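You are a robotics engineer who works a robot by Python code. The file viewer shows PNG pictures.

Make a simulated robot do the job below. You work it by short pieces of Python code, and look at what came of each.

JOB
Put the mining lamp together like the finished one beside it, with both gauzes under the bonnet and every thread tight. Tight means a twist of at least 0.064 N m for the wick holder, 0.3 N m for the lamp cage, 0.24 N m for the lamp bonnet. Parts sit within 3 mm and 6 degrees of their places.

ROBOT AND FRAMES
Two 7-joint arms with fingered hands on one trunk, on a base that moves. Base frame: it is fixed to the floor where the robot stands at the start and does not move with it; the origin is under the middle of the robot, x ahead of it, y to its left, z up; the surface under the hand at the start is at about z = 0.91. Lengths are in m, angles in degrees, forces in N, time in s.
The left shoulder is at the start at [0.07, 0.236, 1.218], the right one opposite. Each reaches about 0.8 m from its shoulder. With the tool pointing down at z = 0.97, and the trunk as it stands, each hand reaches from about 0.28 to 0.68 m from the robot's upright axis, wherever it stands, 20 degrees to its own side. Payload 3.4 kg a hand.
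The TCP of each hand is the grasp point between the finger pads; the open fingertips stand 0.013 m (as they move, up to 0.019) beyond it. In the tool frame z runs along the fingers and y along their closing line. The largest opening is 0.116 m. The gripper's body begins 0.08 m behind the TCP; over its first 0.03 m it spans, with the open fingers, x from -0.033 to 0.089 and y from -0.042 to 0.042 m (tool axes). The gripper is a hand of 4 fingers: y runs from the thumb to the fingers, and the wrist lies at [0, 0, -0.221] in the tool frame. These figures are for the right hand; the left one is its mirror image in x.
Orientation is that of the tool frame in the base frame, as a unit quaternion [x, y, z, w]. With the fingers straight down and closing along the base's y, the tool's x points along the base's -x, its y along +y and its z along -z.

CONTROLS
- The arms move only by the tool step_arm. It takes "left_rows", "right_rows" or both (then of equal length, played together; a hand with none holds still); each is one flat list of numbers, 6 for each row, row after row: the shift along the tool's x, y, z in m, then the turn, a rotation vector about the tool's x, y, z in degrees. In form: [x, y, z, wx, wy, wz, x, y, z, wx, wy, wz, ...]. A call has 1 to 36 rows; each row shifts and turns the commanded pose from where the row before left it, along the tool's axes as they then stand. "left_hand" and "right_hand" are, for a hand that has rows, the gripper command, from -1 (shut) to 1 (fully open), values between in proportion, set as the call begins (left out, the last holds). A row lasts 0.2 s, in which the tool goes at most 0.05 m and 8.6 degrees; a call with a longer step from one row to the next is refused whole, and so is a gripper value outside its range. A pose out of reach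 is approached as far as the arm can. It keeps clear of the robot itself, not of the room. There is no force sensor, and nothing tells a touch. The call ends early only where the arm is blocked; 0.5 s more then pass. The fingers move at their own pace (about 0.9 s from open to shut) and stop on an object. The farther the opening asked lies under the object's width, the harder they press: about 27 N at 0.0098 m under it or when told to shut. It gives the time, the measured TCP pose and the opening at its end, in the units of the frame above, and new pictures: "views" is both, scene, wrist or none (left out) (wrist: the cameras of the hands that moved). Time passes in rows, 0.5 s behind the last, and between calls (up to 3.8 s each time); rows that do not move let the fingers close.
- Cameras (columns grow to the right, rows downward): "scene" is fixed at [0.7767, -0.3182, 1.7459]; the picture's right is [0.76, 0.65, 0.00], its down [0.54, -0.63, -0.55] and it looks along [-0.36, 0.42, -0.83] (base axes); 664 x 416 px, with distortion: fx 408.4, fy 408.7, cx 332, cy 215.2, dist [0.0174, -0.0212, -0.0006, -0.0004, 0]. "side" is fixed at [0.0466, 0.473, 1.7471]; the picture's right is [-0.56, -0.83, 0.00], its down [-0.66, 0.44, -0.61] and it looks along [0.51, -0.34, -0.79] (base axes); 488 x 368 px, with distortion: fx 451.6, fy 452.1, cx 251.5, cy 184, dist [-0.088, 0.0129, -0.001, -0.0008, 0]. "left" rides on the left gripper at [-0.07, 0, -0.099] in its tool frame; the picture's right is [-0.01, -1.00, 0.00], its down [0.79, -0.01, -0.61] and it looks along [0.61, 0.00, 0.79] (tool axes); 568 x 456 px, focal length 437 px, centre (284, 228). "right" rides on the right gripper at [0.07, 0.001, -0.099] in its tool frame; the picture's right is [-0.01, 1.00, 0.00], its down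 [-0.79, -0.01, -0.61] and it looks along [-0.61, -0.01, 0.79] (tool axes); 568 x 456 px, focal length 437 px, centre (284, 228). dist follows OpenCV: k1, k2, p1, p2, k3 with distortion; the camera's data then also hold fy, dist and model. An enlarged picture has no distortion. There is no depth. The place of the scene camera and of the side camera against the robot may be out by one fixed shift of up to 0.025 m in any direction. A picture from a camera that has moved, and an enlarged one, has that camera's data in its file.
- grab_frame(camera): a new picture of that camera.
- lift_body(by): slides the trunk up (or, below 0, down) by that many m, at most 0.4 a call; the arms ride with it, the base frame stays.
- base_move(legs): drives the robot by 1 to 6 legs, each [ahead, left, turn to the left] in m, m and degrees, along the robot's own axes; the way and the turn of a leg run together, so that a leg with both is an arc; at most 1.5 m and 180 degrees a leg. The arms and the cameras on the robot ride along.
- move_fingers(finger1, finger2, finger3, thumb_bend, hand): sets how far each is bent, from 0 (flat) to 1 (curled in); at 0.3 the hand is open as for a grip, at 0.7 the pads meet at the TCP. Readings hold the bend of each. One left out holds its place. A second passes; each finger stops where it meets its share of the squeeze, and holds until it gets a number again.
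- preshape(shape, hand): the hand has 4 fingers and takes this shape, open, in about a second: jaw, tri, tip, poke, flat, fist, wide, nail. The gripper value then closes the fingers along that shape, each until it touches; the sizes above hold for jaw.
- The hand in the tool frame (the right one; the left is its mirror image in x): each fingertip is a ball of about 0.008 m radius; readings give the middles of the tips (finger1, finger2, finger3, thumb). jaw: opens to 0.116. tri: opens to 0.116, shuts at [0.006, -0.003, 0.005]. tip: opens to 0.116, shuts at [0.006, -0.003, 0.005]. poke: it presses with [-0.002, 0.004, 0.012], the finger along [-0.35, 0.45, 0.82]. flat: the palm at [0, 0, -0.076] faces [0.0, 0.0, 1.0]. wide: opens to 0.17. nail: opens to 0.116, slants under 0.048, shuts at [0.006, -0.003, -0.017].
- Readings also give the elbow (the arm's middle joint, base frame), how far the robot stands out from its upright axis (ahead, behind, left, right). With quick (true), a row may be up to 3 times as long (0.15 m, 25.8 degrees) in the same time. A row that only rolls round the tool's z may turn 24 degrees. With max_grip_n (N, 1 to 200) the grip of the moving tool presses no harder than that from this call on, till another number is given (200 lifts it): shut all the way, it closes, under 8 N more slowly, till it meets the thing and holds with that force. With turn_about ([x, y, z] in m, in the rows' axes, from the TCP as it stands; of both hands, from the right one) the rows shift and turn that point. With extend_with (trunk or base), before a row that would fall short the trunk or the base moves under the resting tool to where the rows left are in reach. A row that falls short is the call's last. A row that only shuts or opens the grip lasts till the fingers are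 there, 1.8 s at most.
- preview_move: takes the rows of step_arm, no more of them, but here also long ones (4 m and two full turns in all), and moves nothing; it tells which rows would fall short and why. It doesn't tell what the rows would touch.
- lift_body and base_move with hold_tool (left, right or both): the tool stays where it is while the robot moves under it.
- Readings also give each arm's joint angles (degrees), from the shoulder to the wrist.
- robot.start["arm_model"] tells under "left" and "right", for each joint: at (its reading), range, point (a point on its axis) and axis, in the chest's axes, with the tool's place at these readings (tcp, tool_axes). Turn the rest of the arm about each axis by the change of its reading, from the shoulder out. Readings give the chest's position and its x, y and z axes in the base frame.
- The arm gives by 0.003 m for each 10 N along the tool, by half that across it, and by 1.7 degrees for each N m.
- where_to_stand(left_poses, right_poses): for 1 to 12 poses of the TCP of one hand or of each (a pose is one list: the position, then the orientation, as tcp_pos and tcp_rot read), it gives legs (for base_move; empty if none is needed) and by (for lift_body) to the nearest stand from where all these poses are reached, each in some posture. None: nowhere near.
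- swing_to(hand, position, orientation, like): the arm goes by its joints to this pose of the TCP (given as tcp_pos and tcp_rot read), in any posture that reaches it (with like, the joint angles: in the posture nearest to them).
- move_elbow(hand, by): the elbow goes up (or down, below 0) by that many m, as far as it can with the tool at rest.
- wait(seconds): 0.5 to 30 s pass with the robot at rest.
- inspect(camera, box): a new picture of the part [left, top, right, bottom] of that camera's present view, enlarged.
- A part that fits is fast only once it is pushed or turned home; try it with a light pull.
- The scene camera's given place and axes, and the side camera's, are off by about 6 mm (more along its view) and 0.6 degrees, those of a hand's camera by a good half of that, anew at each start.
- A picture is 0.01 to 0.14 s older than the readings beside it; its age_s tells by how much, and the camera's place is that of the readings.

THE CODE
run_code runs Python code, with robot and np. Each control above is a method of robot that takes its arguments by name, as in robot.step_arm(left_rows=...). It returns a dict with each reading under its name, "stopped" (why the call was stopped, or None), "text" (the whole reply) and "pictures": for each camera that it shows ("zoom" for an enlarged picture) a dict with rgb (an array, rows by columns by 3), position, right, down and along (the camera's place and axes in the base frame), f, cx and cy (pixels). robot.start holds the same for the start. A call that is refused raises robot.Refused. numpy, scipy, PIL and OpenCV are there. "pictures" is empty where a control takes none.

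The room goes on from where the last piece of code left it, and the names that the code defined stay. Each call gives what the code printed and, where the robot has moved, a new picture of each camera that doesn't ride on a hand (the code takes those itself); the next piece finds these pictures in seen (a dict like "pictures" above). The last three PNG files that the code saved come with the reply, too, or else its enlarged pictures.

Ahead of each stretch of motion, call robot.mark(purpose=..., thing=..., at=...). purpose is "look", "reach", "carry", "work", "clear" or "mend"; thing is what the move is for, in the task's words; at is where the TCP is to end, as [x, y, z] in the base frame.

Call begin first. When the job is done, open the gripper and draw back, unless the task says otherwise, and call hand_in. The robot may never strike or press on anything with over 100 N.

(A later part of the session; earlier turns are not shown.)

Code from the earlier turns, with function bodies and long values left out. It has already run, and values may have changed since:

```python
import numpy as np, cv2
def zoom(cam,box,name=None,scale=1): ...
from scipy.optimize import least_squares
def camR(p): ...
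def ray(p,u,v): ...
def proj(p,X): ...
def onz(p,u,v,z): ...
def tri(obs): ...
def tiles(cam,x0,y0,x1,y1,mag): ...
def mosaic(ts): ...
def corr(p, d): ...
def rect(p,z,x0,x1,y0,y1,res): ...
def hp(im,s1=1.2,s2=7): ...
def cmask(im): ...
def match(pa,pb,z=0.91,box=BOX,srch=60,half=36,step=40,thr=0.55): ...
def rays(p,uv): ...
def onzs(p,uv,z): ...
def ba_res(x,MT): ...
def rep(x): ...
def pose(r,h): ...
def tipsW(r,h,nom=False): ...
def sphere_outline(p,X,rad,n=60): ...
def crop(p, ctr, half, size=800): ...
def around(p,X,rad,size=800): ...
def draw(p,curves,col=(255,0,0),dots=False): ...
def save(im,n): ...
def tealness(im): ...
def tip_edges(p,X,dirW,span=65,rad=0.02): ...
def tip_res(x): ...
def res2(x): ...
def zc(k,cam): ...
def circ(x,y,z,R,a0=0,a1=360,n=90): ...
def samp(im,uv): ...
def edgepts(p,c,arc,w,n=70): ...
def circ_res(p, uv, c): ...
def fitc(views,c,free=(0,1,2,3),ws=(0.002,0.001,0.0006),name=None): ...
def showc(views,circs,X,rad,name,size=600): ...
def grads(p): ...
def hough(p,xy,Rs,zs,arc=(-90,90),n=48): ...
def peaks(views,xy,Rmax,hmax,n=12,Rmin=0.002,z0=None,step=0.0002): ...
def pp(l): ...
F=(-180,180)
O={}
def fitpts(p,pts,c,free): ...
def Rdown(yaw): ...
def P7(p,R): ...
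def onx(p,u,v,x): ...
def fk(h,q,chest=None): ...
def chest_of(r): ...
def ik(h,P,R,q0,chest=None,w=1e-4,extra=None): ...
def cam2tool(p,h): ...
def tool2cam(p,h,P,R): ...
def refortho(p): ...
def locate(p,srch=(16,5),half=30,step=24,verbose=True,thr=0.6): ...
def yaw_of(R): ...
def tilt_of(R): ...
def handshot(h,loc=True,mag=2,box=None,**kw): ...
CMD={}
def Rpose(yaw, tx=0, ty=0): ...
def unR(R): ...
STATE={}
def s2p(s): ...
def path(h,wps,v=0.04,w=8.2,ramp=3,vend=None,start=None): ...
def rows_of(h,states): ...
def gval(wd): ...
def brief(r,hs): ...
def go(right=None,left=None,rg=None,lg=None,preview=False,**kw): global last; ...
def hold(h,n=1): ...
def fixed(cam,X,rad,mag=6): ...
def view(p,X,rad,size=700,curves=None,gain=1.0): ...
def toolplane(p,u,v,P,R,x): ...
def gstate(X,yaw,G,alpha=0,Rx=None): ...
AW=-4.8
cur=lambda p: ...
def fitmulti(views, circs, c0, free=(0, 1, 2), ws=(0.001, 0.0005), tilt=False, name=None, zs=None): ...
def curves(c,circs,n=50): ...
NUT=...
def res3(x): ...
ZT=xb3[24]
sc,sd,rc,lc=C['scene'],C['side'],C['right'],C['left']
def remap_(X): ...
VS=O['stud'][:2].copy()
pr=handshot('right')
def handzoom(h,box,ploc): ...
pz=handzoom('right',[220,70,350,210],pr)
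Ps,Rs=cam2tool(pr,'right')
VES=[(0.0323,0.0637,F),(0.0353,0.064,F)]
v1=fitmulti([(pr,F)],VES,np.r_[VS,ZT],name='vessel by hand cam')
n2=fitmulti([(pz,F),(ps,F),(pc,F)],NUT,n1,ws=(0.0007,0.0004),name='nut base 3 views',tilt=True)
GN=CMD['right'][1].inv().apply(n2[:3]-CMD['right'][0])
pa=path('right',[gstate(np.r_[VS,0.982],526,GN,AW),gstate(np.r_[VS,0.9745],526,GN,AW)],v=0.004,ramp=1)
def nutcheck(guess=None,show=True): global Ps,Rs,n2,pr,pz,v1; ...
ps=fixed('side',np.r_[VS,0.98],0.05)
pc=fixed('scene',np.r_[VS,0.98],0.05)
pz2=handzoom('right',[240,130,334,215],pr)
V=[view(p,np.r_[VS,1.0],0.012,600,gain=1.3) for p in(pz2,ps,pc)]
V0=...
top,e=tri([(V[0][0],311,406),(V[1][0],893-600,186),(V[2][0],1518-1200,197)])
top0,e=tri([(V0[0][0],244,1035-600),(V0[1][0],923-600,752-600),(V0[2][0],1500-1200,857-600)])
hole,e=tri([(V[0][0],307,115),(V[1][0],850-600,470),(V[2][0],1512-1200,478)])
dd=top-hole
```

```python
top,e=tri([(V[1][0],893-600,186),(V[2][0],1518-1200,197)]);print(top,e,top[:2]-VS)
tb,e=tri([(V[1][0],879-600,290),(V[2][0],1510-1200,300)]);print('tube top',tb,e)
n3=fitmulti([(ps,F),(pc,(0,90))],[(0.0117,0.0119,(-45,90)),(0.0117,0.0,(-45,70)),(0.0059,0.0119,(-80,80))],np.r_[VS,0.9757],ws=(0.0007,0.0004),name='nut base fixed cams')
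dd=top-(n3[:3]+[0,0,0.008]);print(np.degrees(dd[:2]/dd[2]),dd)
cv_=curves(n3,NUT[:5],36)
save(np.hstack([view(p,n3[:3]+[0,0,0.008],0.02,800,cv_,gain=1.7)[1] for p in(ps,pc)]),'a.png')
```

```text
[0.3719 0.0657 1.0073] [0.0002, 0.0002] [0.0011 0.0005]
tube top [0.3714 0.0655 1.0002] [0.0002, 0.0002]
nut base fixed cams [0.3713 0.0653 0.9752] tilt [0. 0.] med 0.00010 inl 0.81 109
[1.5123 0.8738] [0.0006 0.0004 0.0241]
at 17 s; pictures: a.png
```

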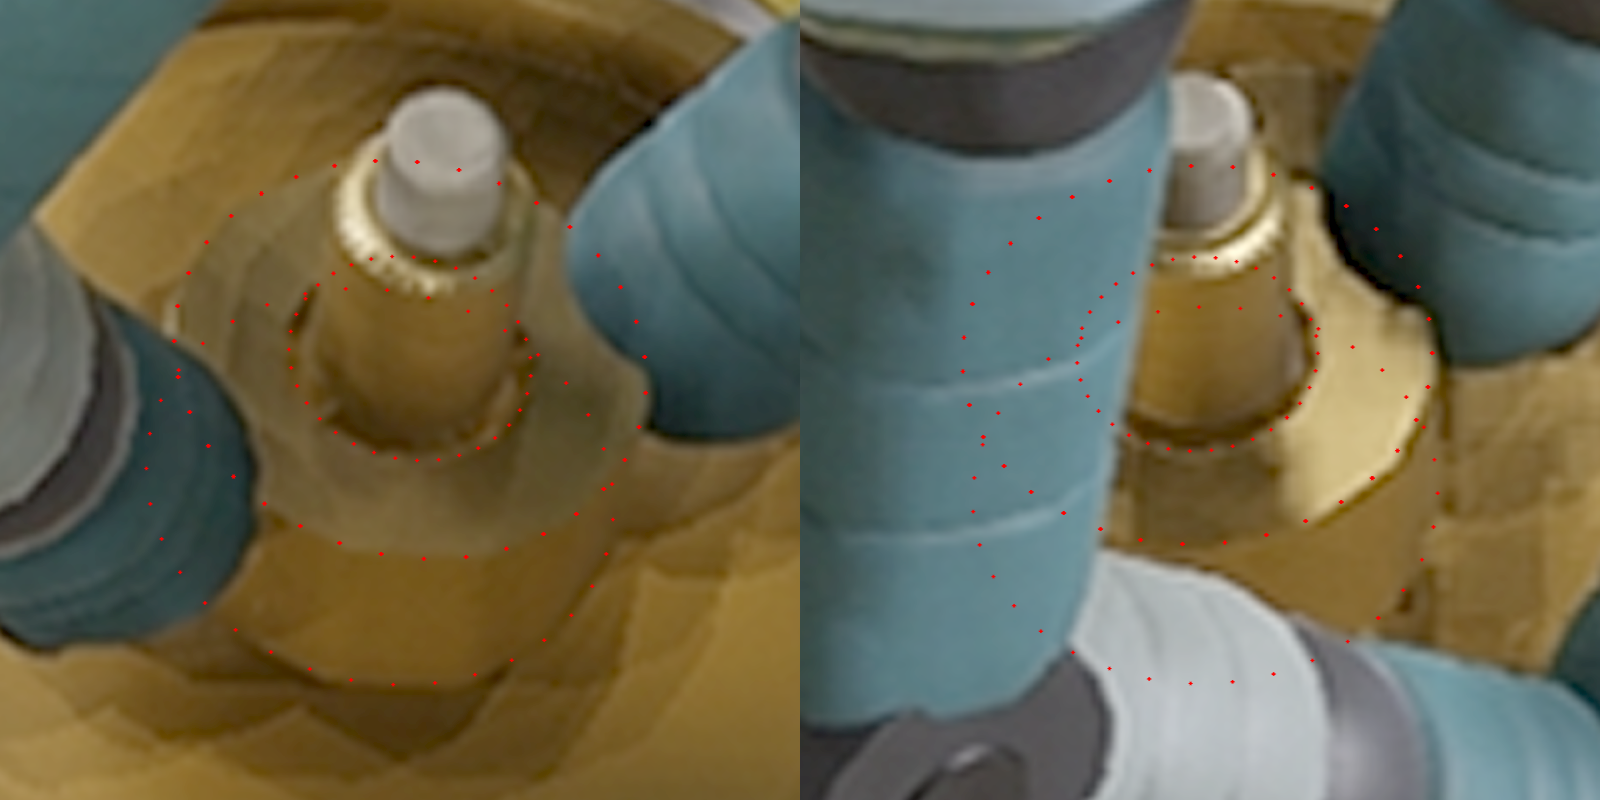

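```python
GN=np.array([0.0195,0.0005,0.0121])
def stroke(h,G,alpha,dyaw,dz,n,axis=None,ramp=0):
    P,R=CMD[h];A=P+R.apply(G);y0=STATE[h][3]
    k=np.arange(n)+0.5;sp=np.minimum(1,np.minimum(k/ramp+0.2,(n-k)/ramp+0.2)) if ramp else np.ones(n);u=np.cumsum(sp)/sp.sum()
    dxy=np.zeros(2) if axis is None else np.array(axis)-A[:2]
    return [gstate(A+np.r_[dxy*min(1,t*4),dz*t],y0+dyaw*t,G,alpha) for t in u]
print(CMD['right'][0]+CMD['right'][1].apply(GN))
pa=stroke('right',GN,AW,-307,-0.002,36)
go(right=pa,preview=True)
robot.mark(purpose='work',thing='wick holder',at=[float(x) for x in pa[-1][:3]])
r=go(right=pa)
def nutcheck(zg,name='a.png'):
    global ps,pc,n3,pr,pz
    ps=fixed('side',np.r_[VS,0.98],0.05);pc=fixed('scene',np.r_[VS,0.98],0.05)
    v=fitmulti([(ps,F),(pc,F)],VES,np.r_[VS,ZT],name='vessel')
    pr=handshot('right');pz=handzoom('right',[220,70,350,210],pr)
    n3=fitmulti([(ps,F),(pc,F)],[(0.0117,0.0119,(-60,60)),(0.0117,0.0,(-50,50)),(0.0059,0.0119,(-80,80)),(0.0029,0.0305,(100,260))],np.r_[v[:2],zg],free=(2,),ws=(0.0015,0.0007,0.0004),name='nut base fixed cams')
    print('over floor mm',(n3[2]-ZT-0.060)*1e3)
    cv_=curves(n3,NUT[:5]+[(0.002,0.0314,F)],36)
    save(np.hstack([view(p,n3[:3]+[0,0,0.008],0.03,600,cv_,gain=1.5)[1] for p in(pz,ps,pc)]),name)
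    return v
v=nutcheck(0.9735)
```

```text
[0.3712 0.0656 0.9756]
36 rows: every row is in reach
right fingertips at the last pose, as now bent (base frame): [[0.361, 0.078, 0.983], [0.397, 0.093, 0.99], [0.404, 0.083, 0.99], [0.381, 0.052, 0.983]]
t 25.2 stopped: None chest z 1.2157
  right pos [0.3847 0.0775 0.9893] err mm [-1.1  0.7  2. ] yaw err 0.05 tilt err 0.23 0.21 w 0.0173 
    q [102.0, 6.0, -100.6, 104.2, -85.0, 75.4, 148.2] elbow [0.3707, -0.2344, 1.2665] 
    tips [[0.0198, 0.0169, 0.0041], [-0.0194, 0.0058, 0.0001], [-0.0193, -0.0062, -0.0001], [0.0183, -0.0159, 0.0038]] [0.64, 0.72, 0.72, 0.63]
vessel [0.3706 0.066  0.9098] tilt [0. 0.] med 0.00014 inl 0.60 203
locate n=34 med=0.00005 spread [0.0993 0.0425]
right seen tcp [0.3845 0.0776 0.9879] yaw -140.89 tilt [4.0414 3.095 ] | read [0.3847 0.0775 0.9893] yaw -140.96 | cmd (array([0.3858, 0.0768, 0.9873]), np.float64(-141.0))
nut base fixed cams [0.3706 0.066  0.974 ] tilt [0. 0.] med 0.00042 inl 0.28 107
over floor mm 4.200319357907823
at 25 s; pictures: scene, side, a.png
```

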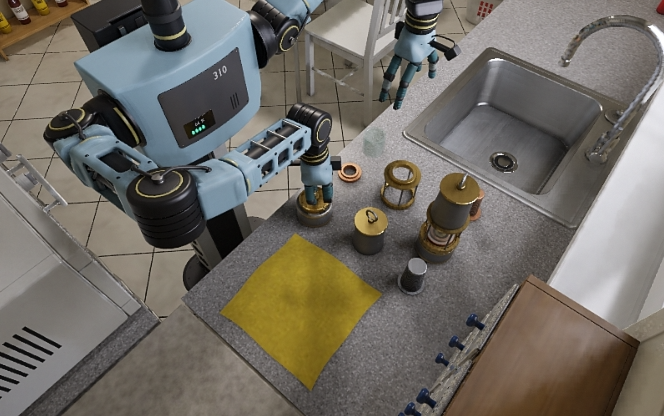

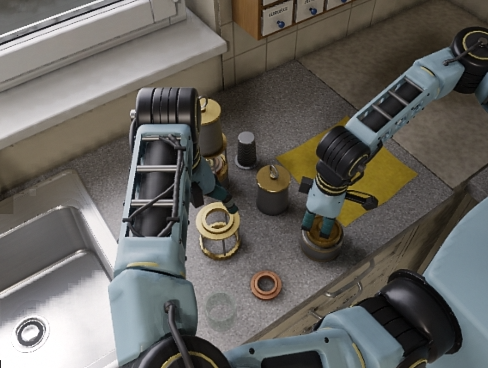

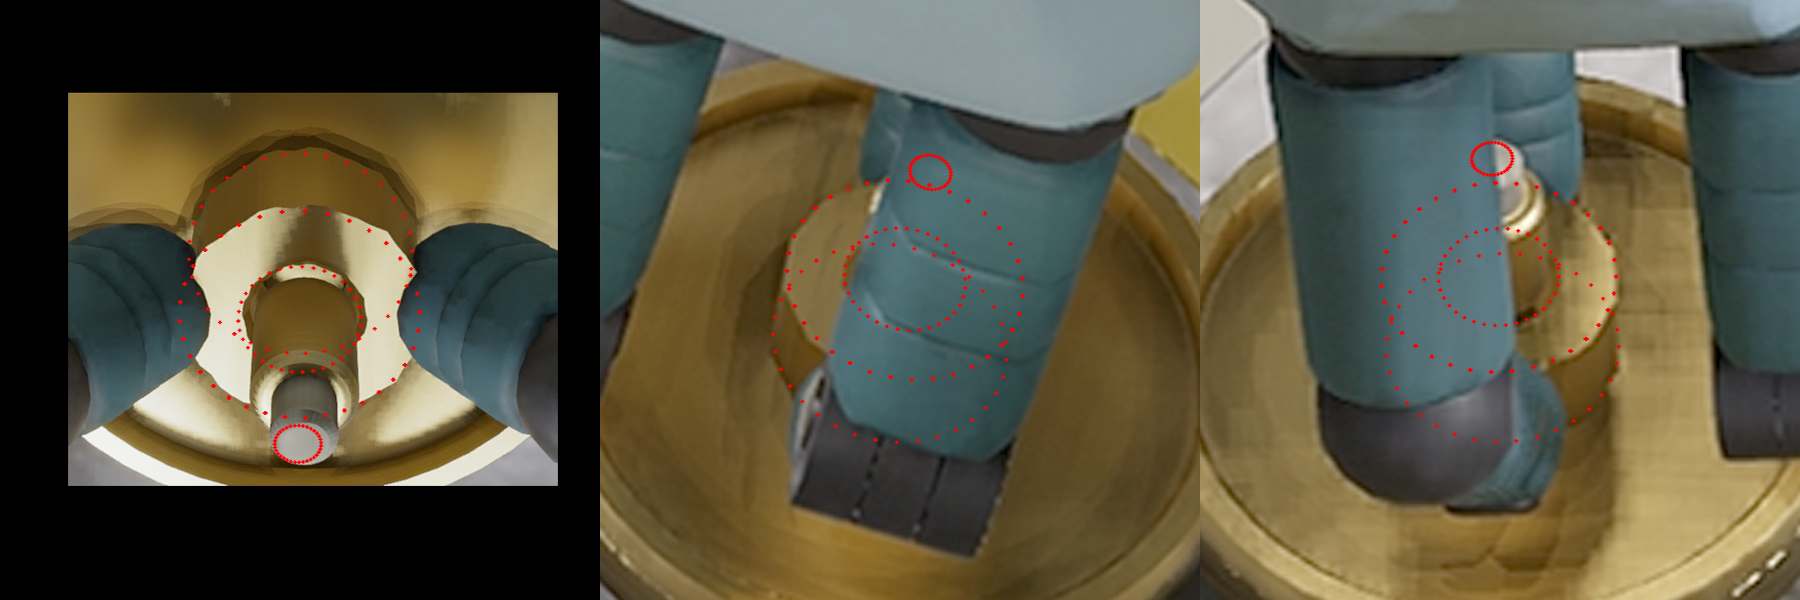

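```python
def finger_mask(p):
    t=tealness(p['rgb'])>0.12
    return cv2.dilate(t.astype(np.uint8),np.ones((5,5),np.uint8))>0
n4=fitmulti([(ps,(-170,-50)),(pc,(15,150))],[(0.0117,0.0119,F),(0.0117,0.0,(-75,75))],np.r_[v[:2],0.974],ws=(0.0008,0.0004),name='nut')
n5=fitmulti([(ps,(50,170)),(pc,(-150,-15))],[(0.0117,0.0119,F),(0.0117,0.0,(-75,75))],np.r_[v[:2],0.974],ws=(0.0008,0.0004),name='nut other sign')
vv=fitmulti([(pr,F)],VES,v,name='vessel by hand cam')
cv_=curves(n4,NUT[:5]+[(0.002,0.0314,F)],36)
save(np.hstack([view(p,n4[:3]+[0,0,0.008],0.02,800,cv_,gain=1.5)[1] for p in(ps,pc)]),'a.png')
```

```text
nut [0.3707 0.0661 0.9733] tilt [0. 0.] med 0.00010 inl 0.79 72
nut other sign [0.3696 0.067  0.9728] tilt [0. 0.] med 0.00041 inl 0.33 30
vessel by hand cam [0.3703 0.0665 0.91  ] tilt [0. 0.] med 0.00006 inl 0.95 103
at 25 s; pictures: a.png
```

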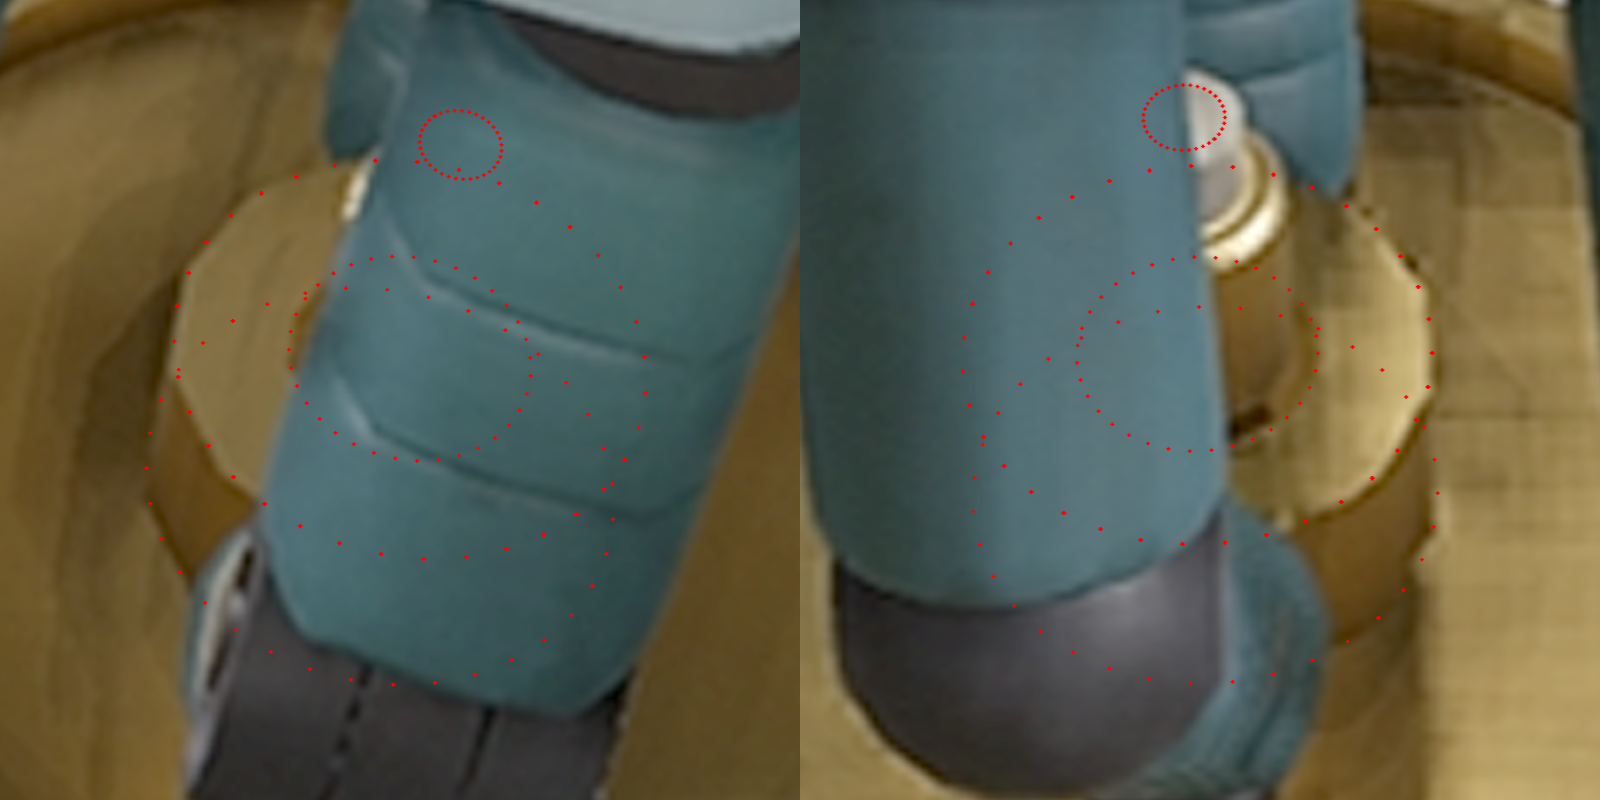

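```python
VS=np.array([0.3705,0.0662])
print(CMD['right'][0]+CMD['right'][1].apply(GN))
pa=hold('right',2)+stroke('right',GN,AW,311,0.0008,15,axis=VS+[0.0004,0],ramp=2)
r=go(right=pa,rg=gval(0.035),quick=True)
v=nutcheck(0.9735)
n4=fitmulti([(ps,F),(pc,(0,90))],[(0.0117,0.0119,(-45,90)),(0.0117,0.0,(-45,70)),(0.0059,0.0119,(-80,80))],np.r_[VS,0.9735],ws=(0.0007,0.0004),name='nut base fixed cams')
```

```text
[0.3712 0.0656 0.9736]
t 30.1 stopped: None chest z 1.2168
  right pos [0.3881 0.0626 0.99  ] err mm [-0.9  0.1  1.9] yaw err 0.12 tilt err -0.07 0.09 w 0.0364 
    q [94.2, 6.8, -94.3, 103.8, -91.5, 86.5, -163.0] elbow [0.3719, -0.2407, 1.2332] 
    tips [[0.0182, 0.0261, 0.0046], [-0.0188, 0.0249, 0.0046], [-0.0191, -0.0246, 0.0049], [0.0193, -0.0257, 0.0039]] [0.58, 0.58, 0.58, 0.57]
vessel [0.3705 0.066  0.9099] tilt [0. 0.] med 0.00024 inl 0.46 209
locate n=20 med=0.00003 spread [0.0756 0.0618]
right seen tcp [0.389  0.0626 0.9889] yaw 169.99 tilt [ 4.6641 -0.6681] | read [0.3881 0.0626 0.99  ] yaw 170.12 | cmd (array([0.389 , 0.0625, 0.9881]), np.float64(170.0))
nut base fixed cams [0.3705 0.066  0.9732] tilt [0. 0.] med 0.00016 inl 0.61 155
over floor mm 3.3938409403865832
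nut base fixed cams [0.3705 0.0663 0.9733] tilt [0. 0.] med 0.00012 inl 0.68 125
at 30 s; pictures: scene, side, a.png
```

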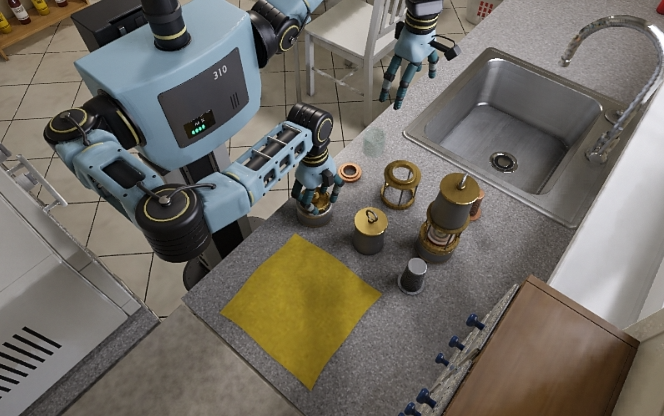

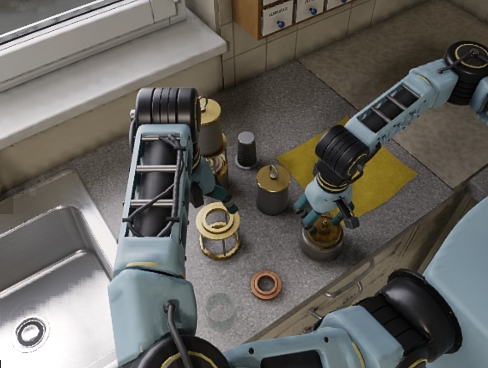

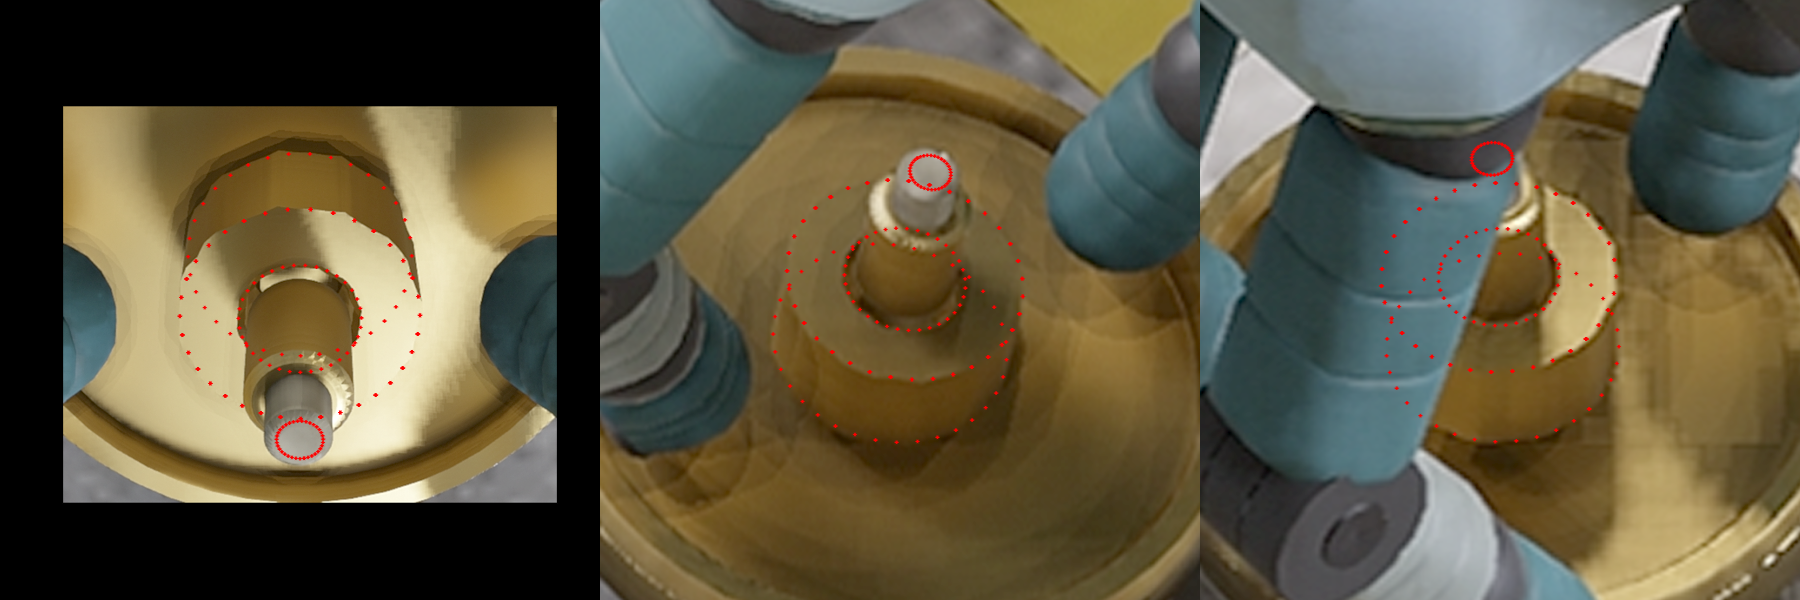

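```python
nl=fitmulti([(zc('r_lamp','right'),F),(sc,F)],[(0.0117,0.0119,(-100,100))],np.r_[O['lamp'][:2],ZT+0.0605],free=(2,),ws=(0.0015,0.0007,0.0004),name='finished nut');print('finished nut base h',nl[2]-ZT)
def vestex(p,c,name=None):
    # the vessel's floor seen from above
    return rect(p,ZT+0.060,c[0]-0.032,c[0]+0.032,c[1]-0.032,c[1]+0.032,0.0001)
T1=vestex(pc,VS)
r=go(right=hold('right',1),rg=gval(0.012))
pa=stroke('right',GN,AW,-322,-0.0025,25,ramp=2)
r=go(right=pa,quick=True)
v=nutcheck(0.9715)
n4=fitmulti([(ps,(-170,-50)),(pc,(15,150))],[(0.0117,0.0119,F),(0.0117,0.0,(-75,75))],np.r_[v[:2],0.9715],ws=(0.0008,0.0004),name='nut')
save(np.hstack([vestex(sc,O['stud']),T1,vestex(pc,v)]),'b.png')
```

```text
finished nut [0.6478 0.1766 0.9695] tilt [0. 0.] med 0.00009 inl 0.81 77
finished nut base h 0.0597073225845276
t 31.1 stopped: None chest z 1.2168
  right pos [0.3898 0.0634 0.9893] err mm [0.8 0.9 1.2] yaw err -0.11 tilt err 0.05 0.18 w 0.0199 
    q [94.2, 6.8, -94.4, 103.8, -91.6, 86.5, -162.8] elbow [0.3756, -0.2413, 1.2359] 
    tips [[0.0184, 0.0173, 0.0039], [-0.0195, 0.0048, 0.001], [-0.0193, -0.0067, -0.0008], [0.0189, -0.0162, 0.0029]] [0.64, 0.73, 0.72, 0.63]
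t 36.7 stopped: None chest z 1.215
  right pos [0.3874 0.0741 0.9878] err mm [ 0.  -0.3  2.2] yaw err -0.21 tilt err -0.15 -0.18 w 0.0194 
    q [101.5, 5.7, -100.5, 103.7, -85.5, 76.7, 159.3] elbow [0.3745, -0.2352, 1.2658] 
    tips [[0.0185, 0.0164, 0.0041], [-0.0195, 0.0048, 0.001], [-0.0193, -0.0067, -0.0008], [0.0189, -0.0162, 0.0029]] [0.64, 0.73, 0.72, 0.63]
vessel [0.3704 0.0656 0.9099] tilt [0. 0.] med 0.00019 inl 0.50 203
locate n=29 med=0.00004 spread [0.0915 0.0209]
right seen tcp [0.387  0.0746 0.986 ] yaw -152.09 tilt [4.131  2.1054] | read [0.3874 0.0741 0.9878] yaw -152.20 | cmd (array([0.3874, 0.0744, 0.9856]), np.float64(-152.0))
nut base fixed cams [0.3704 0.0656 0.9727] tilt [0. 0.] med 0.00033 inl 0.31 96
over floor mm 2.893775701698076
nut [0.3708 0.0651 0.9728] tilt [0. 0.] med 0.00010 inl 0.64 33
Traceback (most recent call last):
  File "code38", line 12, in <module>
    save(np.hstack([vestex(sc,O['stud']),T1,vestex(pc,v)]),'b.png')
         ~~~~~~~~~^^^^^^^^^^^^^^^^^^^^^^^^^^^^^^^^^^^^^^^^
ValueError: all the input array dimensions except for the concatenation axis must match exactly, but along dimension 0, the array at index 0 has size 641 and the array at index 1 has size 640
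at 37 s; pictures: scene, side, a.png
```

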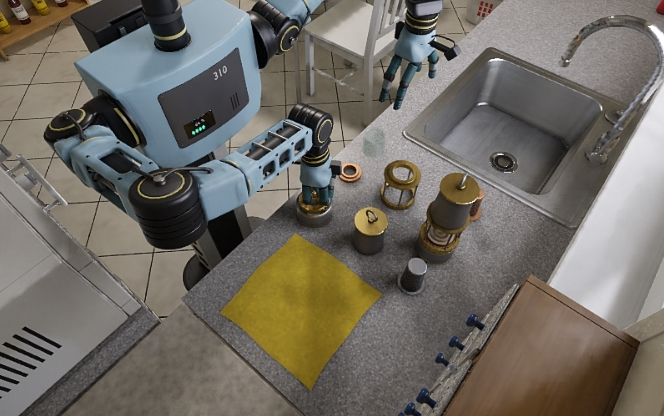

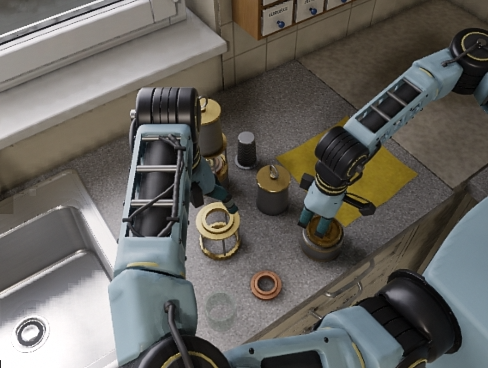

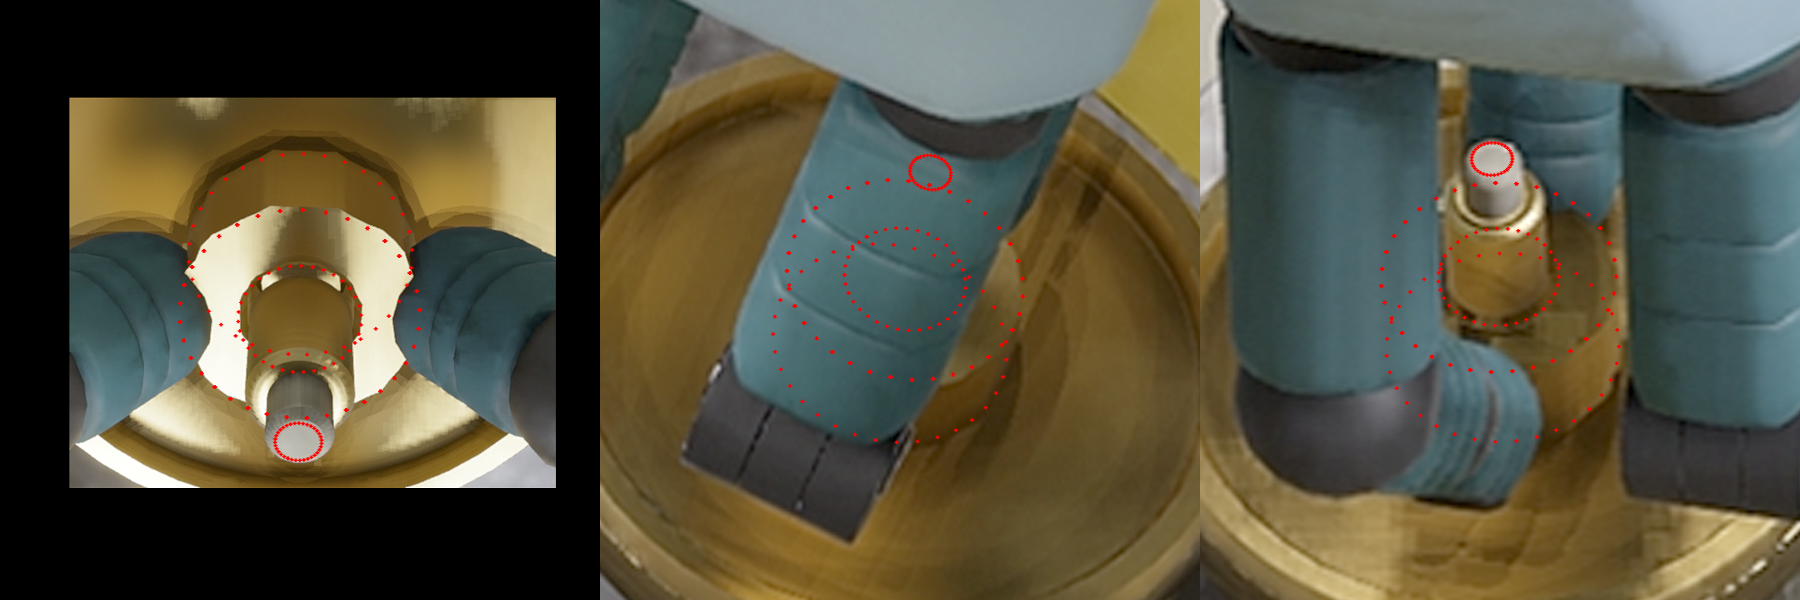

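```python
def vestex(p,c):
    return cv2.resize(rect(p,ZT+0.060,c[0]-0.034,c[0]+0.034,c[1]-0.034,c[1]+0.034,0.0001),(600,600))
def enh(im):
    g=cv2.cvtColor(im,cv2.COLOR_RGB2GRAY).astype(np.float32);b=cv2.GaussianBlur(g,(0,0),10)
    return np.dstack([np.uint8(np.clip(128+(cv2.GaussianBlur(g,(0,0),1)-b)/(b+10)*1500,0,255))]*3)
ims=[vestex(sc,O['stud']),cv2.resize(T1,(600,600)),vestex(pc,v)]
save(np.vstack([np.hstack(ims),np.hstack([enh(i) for i in ims])]),'b.png')
vv=fitmulti([(pr,F)],VES,v,name='vessel by hand cam')
a1=view(pc,np.r_[v[:2],1.0],0.012,600,curves=[circ(v[0],v[1],0.9727+0.0314,0.002,n=16)]);a2=view(pz,np.r_[v[:2],1.0],0.012,600,curves=[circ(vv[0],vv[1],0.9727+0.0314,0.002,n=16)])
save(np.hstack([a1[1],a2[1]]),'a.png')
```

```text
vessel by hand cam [0.3703 0.0657 0.9101] tilt [0. 0.] med 0.00008 inl 0.86 111
at 37 s; pictures: b.png, a.png
```

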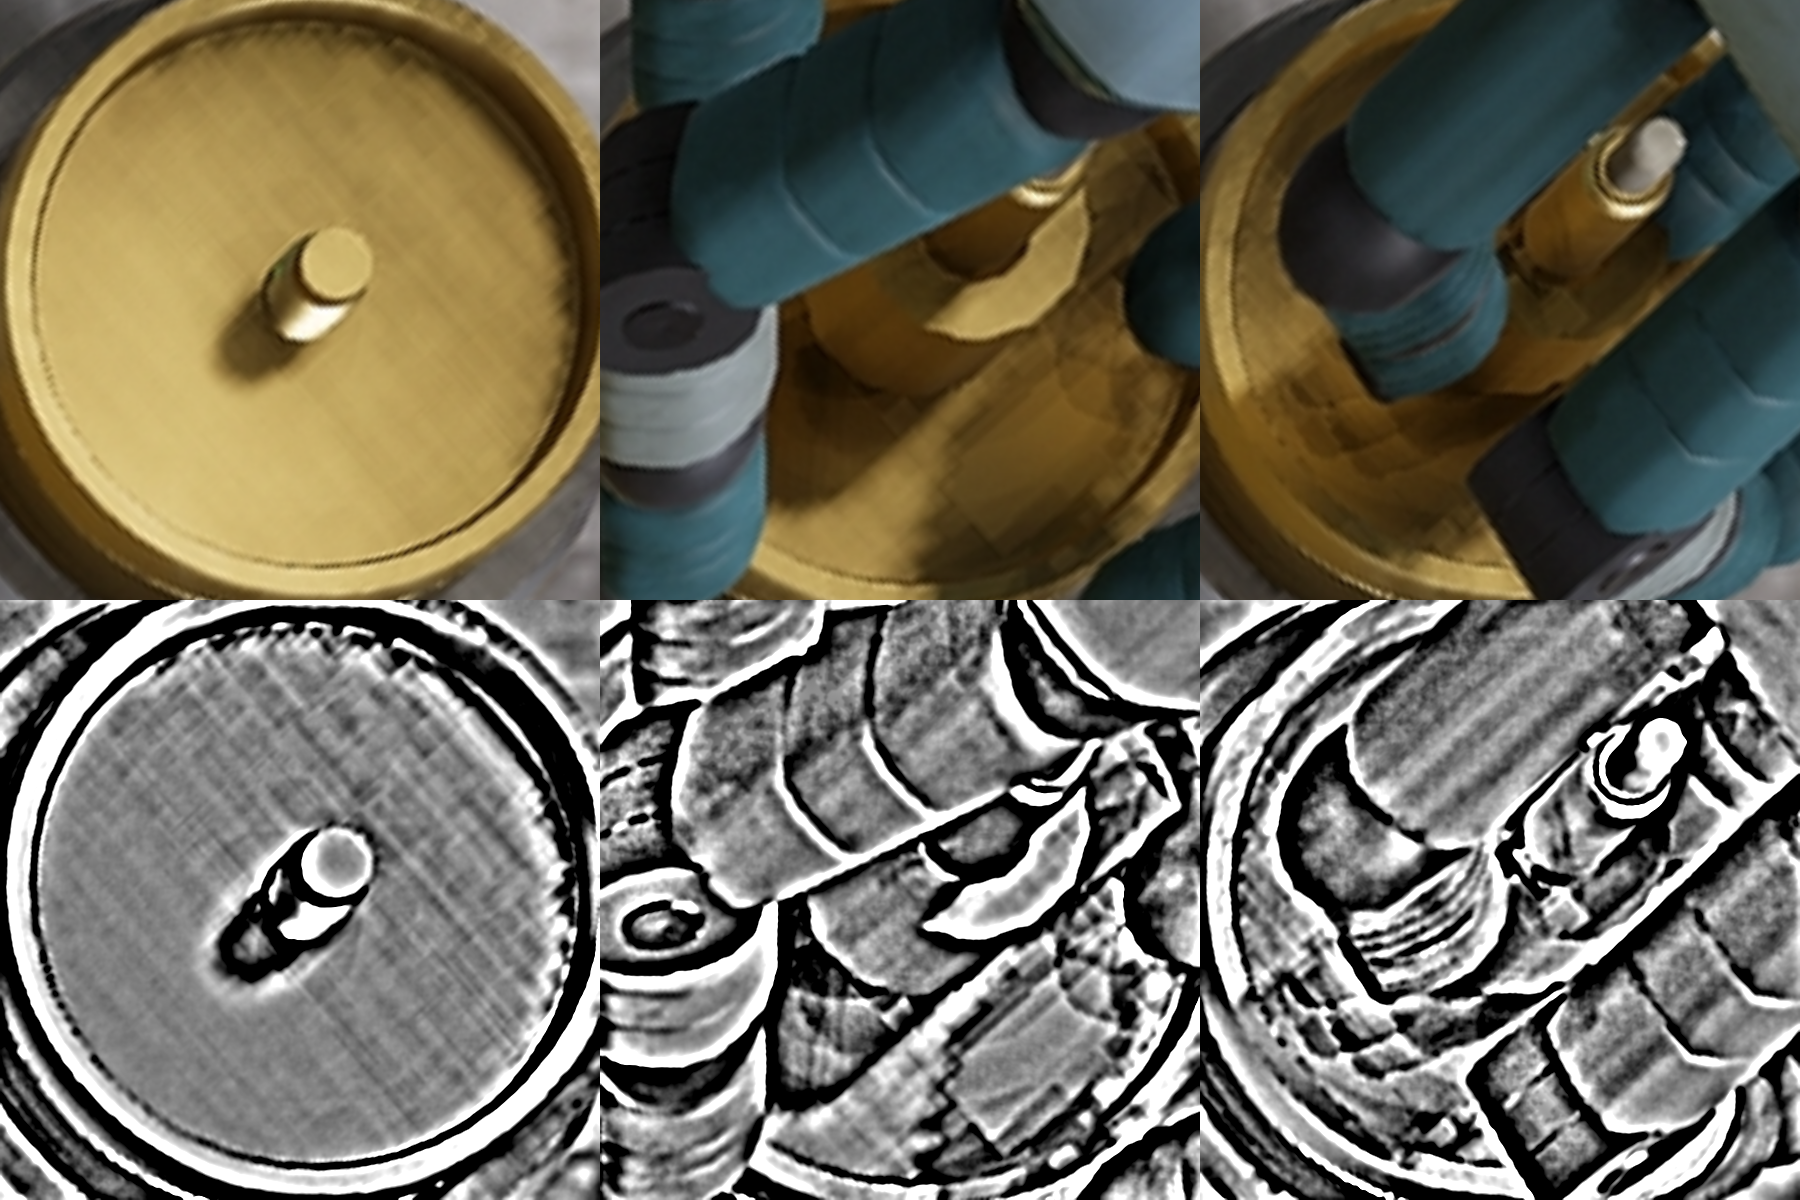

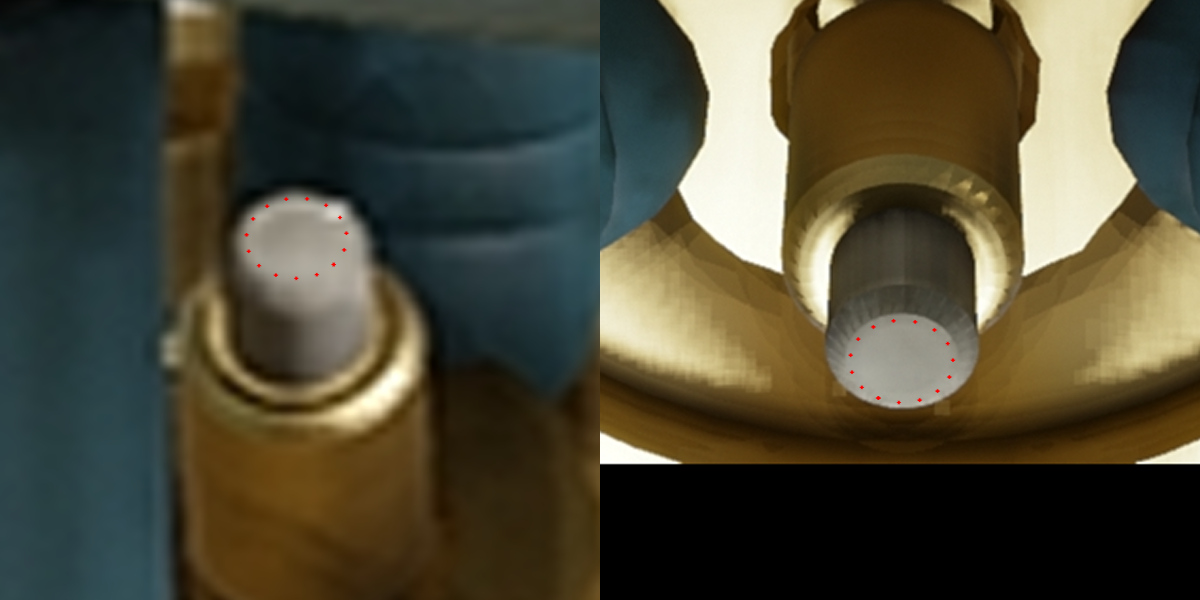

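```python
def shot2(h,pose_from):
    p=mosaic(tiles(h,0,0,568,456,2))
    for k in('position','right','down','along'): p[k]=pose_from[k]
    return p
def relpose(A,B,excl=(),verbose=True):
    def prep(p):
        g=cv2.cvtColor(p['rgb'],cv2.COLOR_RGB2GRAY).astype(np.float32);b=cv2.GaussianBlur(g,(0,0),12)
        return np.uint8(np.clip(128+(cv2.GaussianBlur(g,(0,0),1.2)-b)/(b+10)*600,0,255))
    a,b=prep(A),prep(B)
    m=(cmask(A['rgb'])&cmask(B['rgb'])).astype(np.uint8);m=cv2.erode(m,np.ones((45,45),np.uint8))
    ys,xs=np.mgrid[25:a.shape[0]-25:14,25:a.shape[1]-25:14];ok=m[ys,xs]>0
    p0=np.c_[xs[ok],ys[ok]].astype(np.float32);W=onzs(A,p0+0.5,ZT)
    good=(W[:,0]>0.305)&(W[:,0]<0.88)&(W[:,1]>-0.28)&(W[:,1]<0.42)&((W-A['position'])@camR(A)[2]>0)
    # keep only places where the picture matches the counter's own texture
    ref=np.maximum.reduce([ncc_map(A,R_) for R_ in (sc,sd)])
    good&=ref[ys[ok],xs[ok]]>0.55
    p0,W=p0[good],W[good]
    p1,stt,err=cv2.calcOpticalFlowPyrLK(a,b,p0,None,winSize=(41,41),maxLevel=2,criteria=(3,50,0.001))
    k=stt.ravel()>0;p1,W=p1[k]+0.5,W[k]
    f=lambda d:(proj(corr(A,d),W)-p1).ravel()
    s=least_squares(f,np.zeros(6),loss='cauchy',f_scale=0.3,x_scale=0.001)
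    q=corr(A,s.x);rv=np.degrees(camR(A).T@s.x[3:]);sig=np.median(abs(s.fun))*1.5
    cov=np.linalg.inv(s.jac.T@s.jac)*sig**2*8;sz=np.degrees(np.sqrt((camR(A).T@cov[3:,3:]@camR(A))[2,2]))
    if verbose: print('n',len(W),'turn about x,y,z deg',rv,'+-%.3f'%sz,'cam shift mm',(q['position']-A['position'])*1e3,'res px %.2f'%sig)
    return rv,q
def ncc_map(A,Rf):
    H,Wd=A['rgb'].shape[:2];ys,xs=np.mgrid[0:H,0:Wd]
    Wp=onzs(A,np.c_[xs.ravel(),ys.ravel()]+0.5,ZT);uv=proj(Rf,Wp).reshape(H,Wd,2)
    a=hp(A['rgb'],2.5,12);b=hp(samp(Rf['rgb'],np.clip(uv,-5,5000)),2.5,12);bf=lambda x:cv2.boxFilter(x,-1,(45,45))
    return (bf(a*b)-bf(a)*bf(b))/np.sqrt(np.maximum((bf(a*a)-bf(a)**2)*(bf(b*b)-bf(b)**2),1e-12))
A=shot2('right',pr)
r=go(right=hold('right',1),rg=gval(0.035))
B=shot2('right',pr);rv,_=relpose(A,B)
VS=np.array([0.3704,0.0657])
pa=stroke('right',GN,AW,322,0.0012,15,ramp=2)
r=go(right=pa,quick=True)
v=nutcheck(0.9726)
n4=fitmulti([(ps,F),(pc,(0,90))],[(0.0117,0.0119,(-45,90)),(0.0117,0.0,(-45,70)),(0.0059,0.0119,(-80,80))],np.r_[VS,0.9726],ws=(0.0007,0.0004),name='nut base fixed cams')
```

```text
t 38.2 stopped: None chest z 1.215
  right pos [0.3865 0.0744 0.9862] err mm [-0.9 -0.   0.6] yaw err -0.09 tilt err -0.15 -0.18 w 0.0359 
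    q [101.5, 5.7, -100.5, 103.8, -85.6, 76.6, 159.2] elbow [0.3745, -0.2352, 1.2658] 
    tips [[0.0192, 0.0253, 0.0034], [-0.0188, 0.0248, 0.0038], [-0.0183, -0.025, 0.0042], [0.0187, -0.0257, 0.0045]] [0.58, 0.58, 0.58, 0.58]
n 496 turn about x,y,z deg [-0.0336 -0.0626  0.0527] +-0.007 cam shift mm [-0.7149 -0.0463 -0.6288] res px 0.15
t 41.8 stopped: None chest z 1.2221
  right pos [0.388  0.0612 0.988 ] err mm [-1.  -1.3  1.2] yaw err 0.12 tilt err 0.16 0.07 w 0.0359 
    q [93.7, 6.8, -95.1, 104.2, -92.5, 85.9, -162.6] elbow [0.3757, -0.2427, 1.2359] 
    tips [[0.0192, 0.0253, 0.0034], [-0.0188, 0.0248, 0.0038], [-0.0183, -0.025, 0.0042], [0.0187, -0.0257, 0.0045]] [0.58, 0.58, 0.58, 0.58]
vessel [0.3704 0.0654 0.9099] tilt [0. 0.] med 0.00018 inl 0.53 193
locate n=19 med=0.00003 spread [0.0745 0.062 ]
right seen tcp [0.3877 0.0622 0.9869] yaw 169.96 tilt [ 4.7716 -0.8059] | read [0.388  0.0612 0.988 ] yaw 170.12 | cmd (array([0.389 , 0.0625, 0.9868]), np.float64(170.0))
nut base fixed cams [0.3704 0.0654 0.9718] tilt [0. 0.] med 0.00010 inl 0.72 155
over floor mm 2.010138128853367
nut base fixed cams [0.3704 0.0656 0.9719] tilt [0. 0.] med 0.00011 inl 0.70 109
at 42 s; pictures: scene, side, a.png
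```

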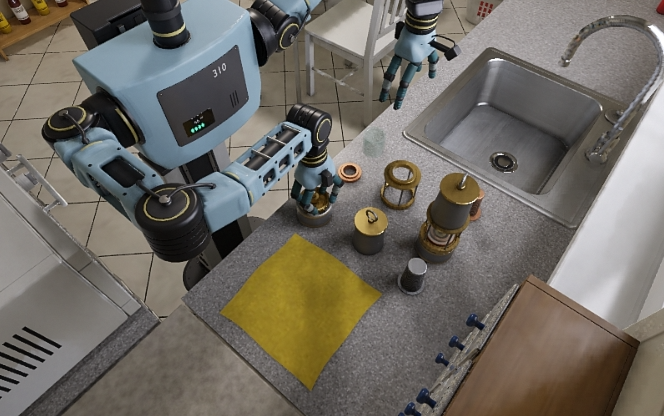

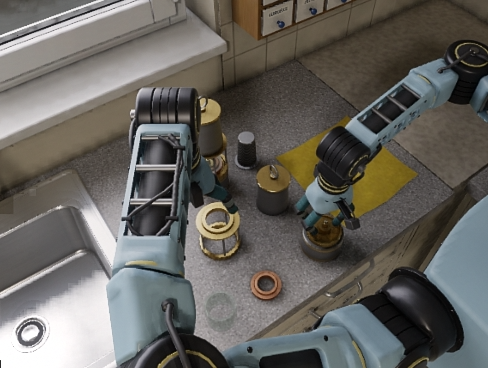

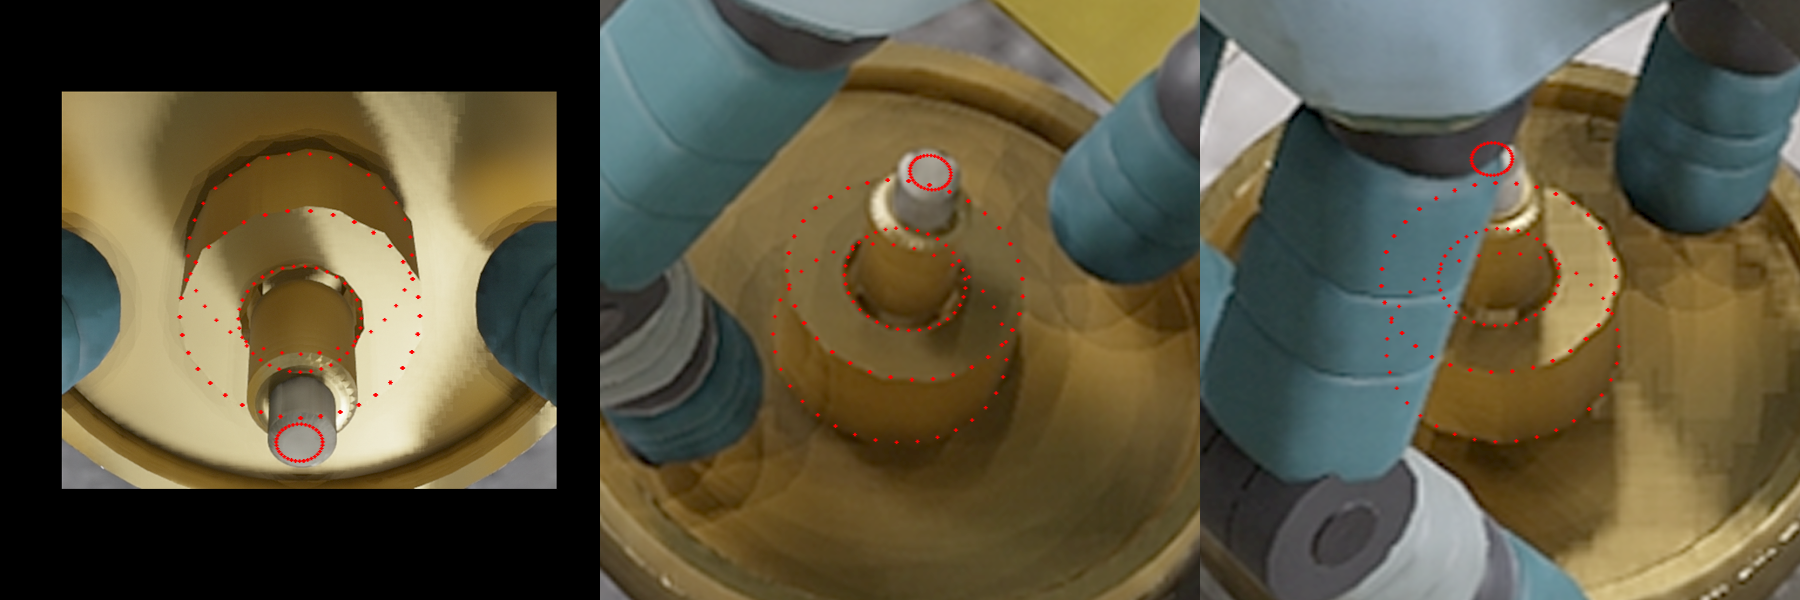

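```python
s=STATE['right']+[0.0003,-0.0002,0.0003,0,0,0]
r=go(right=[s],rg=gval(0.012))
pa=stroke('right',GN,AW,-322,-0.0018,25,ramp=2)
r=go(right=pa,quick=True)
pa=hold('right',2)+stroke('right',GN,AW,322,0.0009,15,ramp=2)
r=go(right=pa,rg=gval(0.035),quick=True)
v=nutcheck(0.9706)
n4=fitmulti([(ps,F),(pc,(0,90))],[(0.0117,0.0119,(-45,90)),(0.0117,0.0,(-45,70)),(0.0059,0.0119,(-80,80))],np.r_[v[:2],0.9706],ws=(0.0007,0.0004),name='nut base fixed cams')
```

```text
t 43.4 stopped: None chest z 1.2221
  right pos [0.388  0.0616 0.9867] err mm [-1.3 -0.7 -0.4] yaw err 0.12 tilt err 0.16 0.07 w 0.0183 
    q [93.6, 6.8, -95.2, 104.2, -92.6, 85.8, -162.6] elbow [0.3753, -0.2404, 1.2361] 
    tips [[0.0187, 0.0171, 0.0041], [-0.0197, 0.0047, -0.0008], [-0.0196, -0.0053, 0.0005], [0.0197, -0.0164, 0.0041]] [0.64, 0.72, 0.72, 0.63]
t 49.0 stopped: None chest z 1.214
  right pos [0.387  0.0742 0.9872] err mm [-0.7 -0.   1.9] yaw err 0.16 tilt err -0.04 -0.14 w 0.0157 
    q [102.1, 5.7, -100.9, 104.0, -85.1, 76.2, 158.9] elbow [0.371, -0.2339, 1.2653] 
    tips [[0.0187, 0.0171, 0.0041], [-0.0191, 0.0062, 0.0013], [-0.0192, -0.0059, 0.0016], [0.0177, -0.0174, 0.0052]] [0.64, 0.72, 0.72, 0.64]
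t 54.0 stopped: None chest z 1.2159
  right pos [0.3885 0.0627 0.987 ] err mm [-0.8  0.4  0.8] yaw err 0.01 tilt err 0.28 0.17 w 0.0348 
    q [94.0, 7.0, -94.5, 104.3, -92.1, 86.3, -162.6] elbow [0.3765, -0.2409, 1.2336] 
    tips [[0.0185, 0.0261, 0.0049], [-0.0191, 0.0255, 0.0053], [-0.0187, -0.026, 0.0034], [0.017, -0.0257, 0.0047]] [0.58, 0.58, 0.58, 0.58]
vessel [0.3705 0.0655 0.91  ] tilt [0. 0.] med 0.00027 inl 0.45 204
locate n=18 med=0.00003 spread [0.0718 0.061 ]
right seen tcp [0.3883 0.0621 0.9863] yaw 170.05 tilt [ 4.9123 -0.7406] | read [0.3885 0.0627 0.987 ] yaw 170.00 | cmd (array([0.3893, 0.0623, 0.9862]), np.float64(170.0))
nut base fixed cams [0.3705 0.0655 0.9704] tilt [0. 0.] med 0.00021 inl 0.49 155
over floor mm 0.5709474085183186
nut base fixed cams [0.3706 0.0658 0.9707] tilt [0. 0.] med 0.00012 inl 0.71 108
at 54 s; pictures: scene, side, a.png
```

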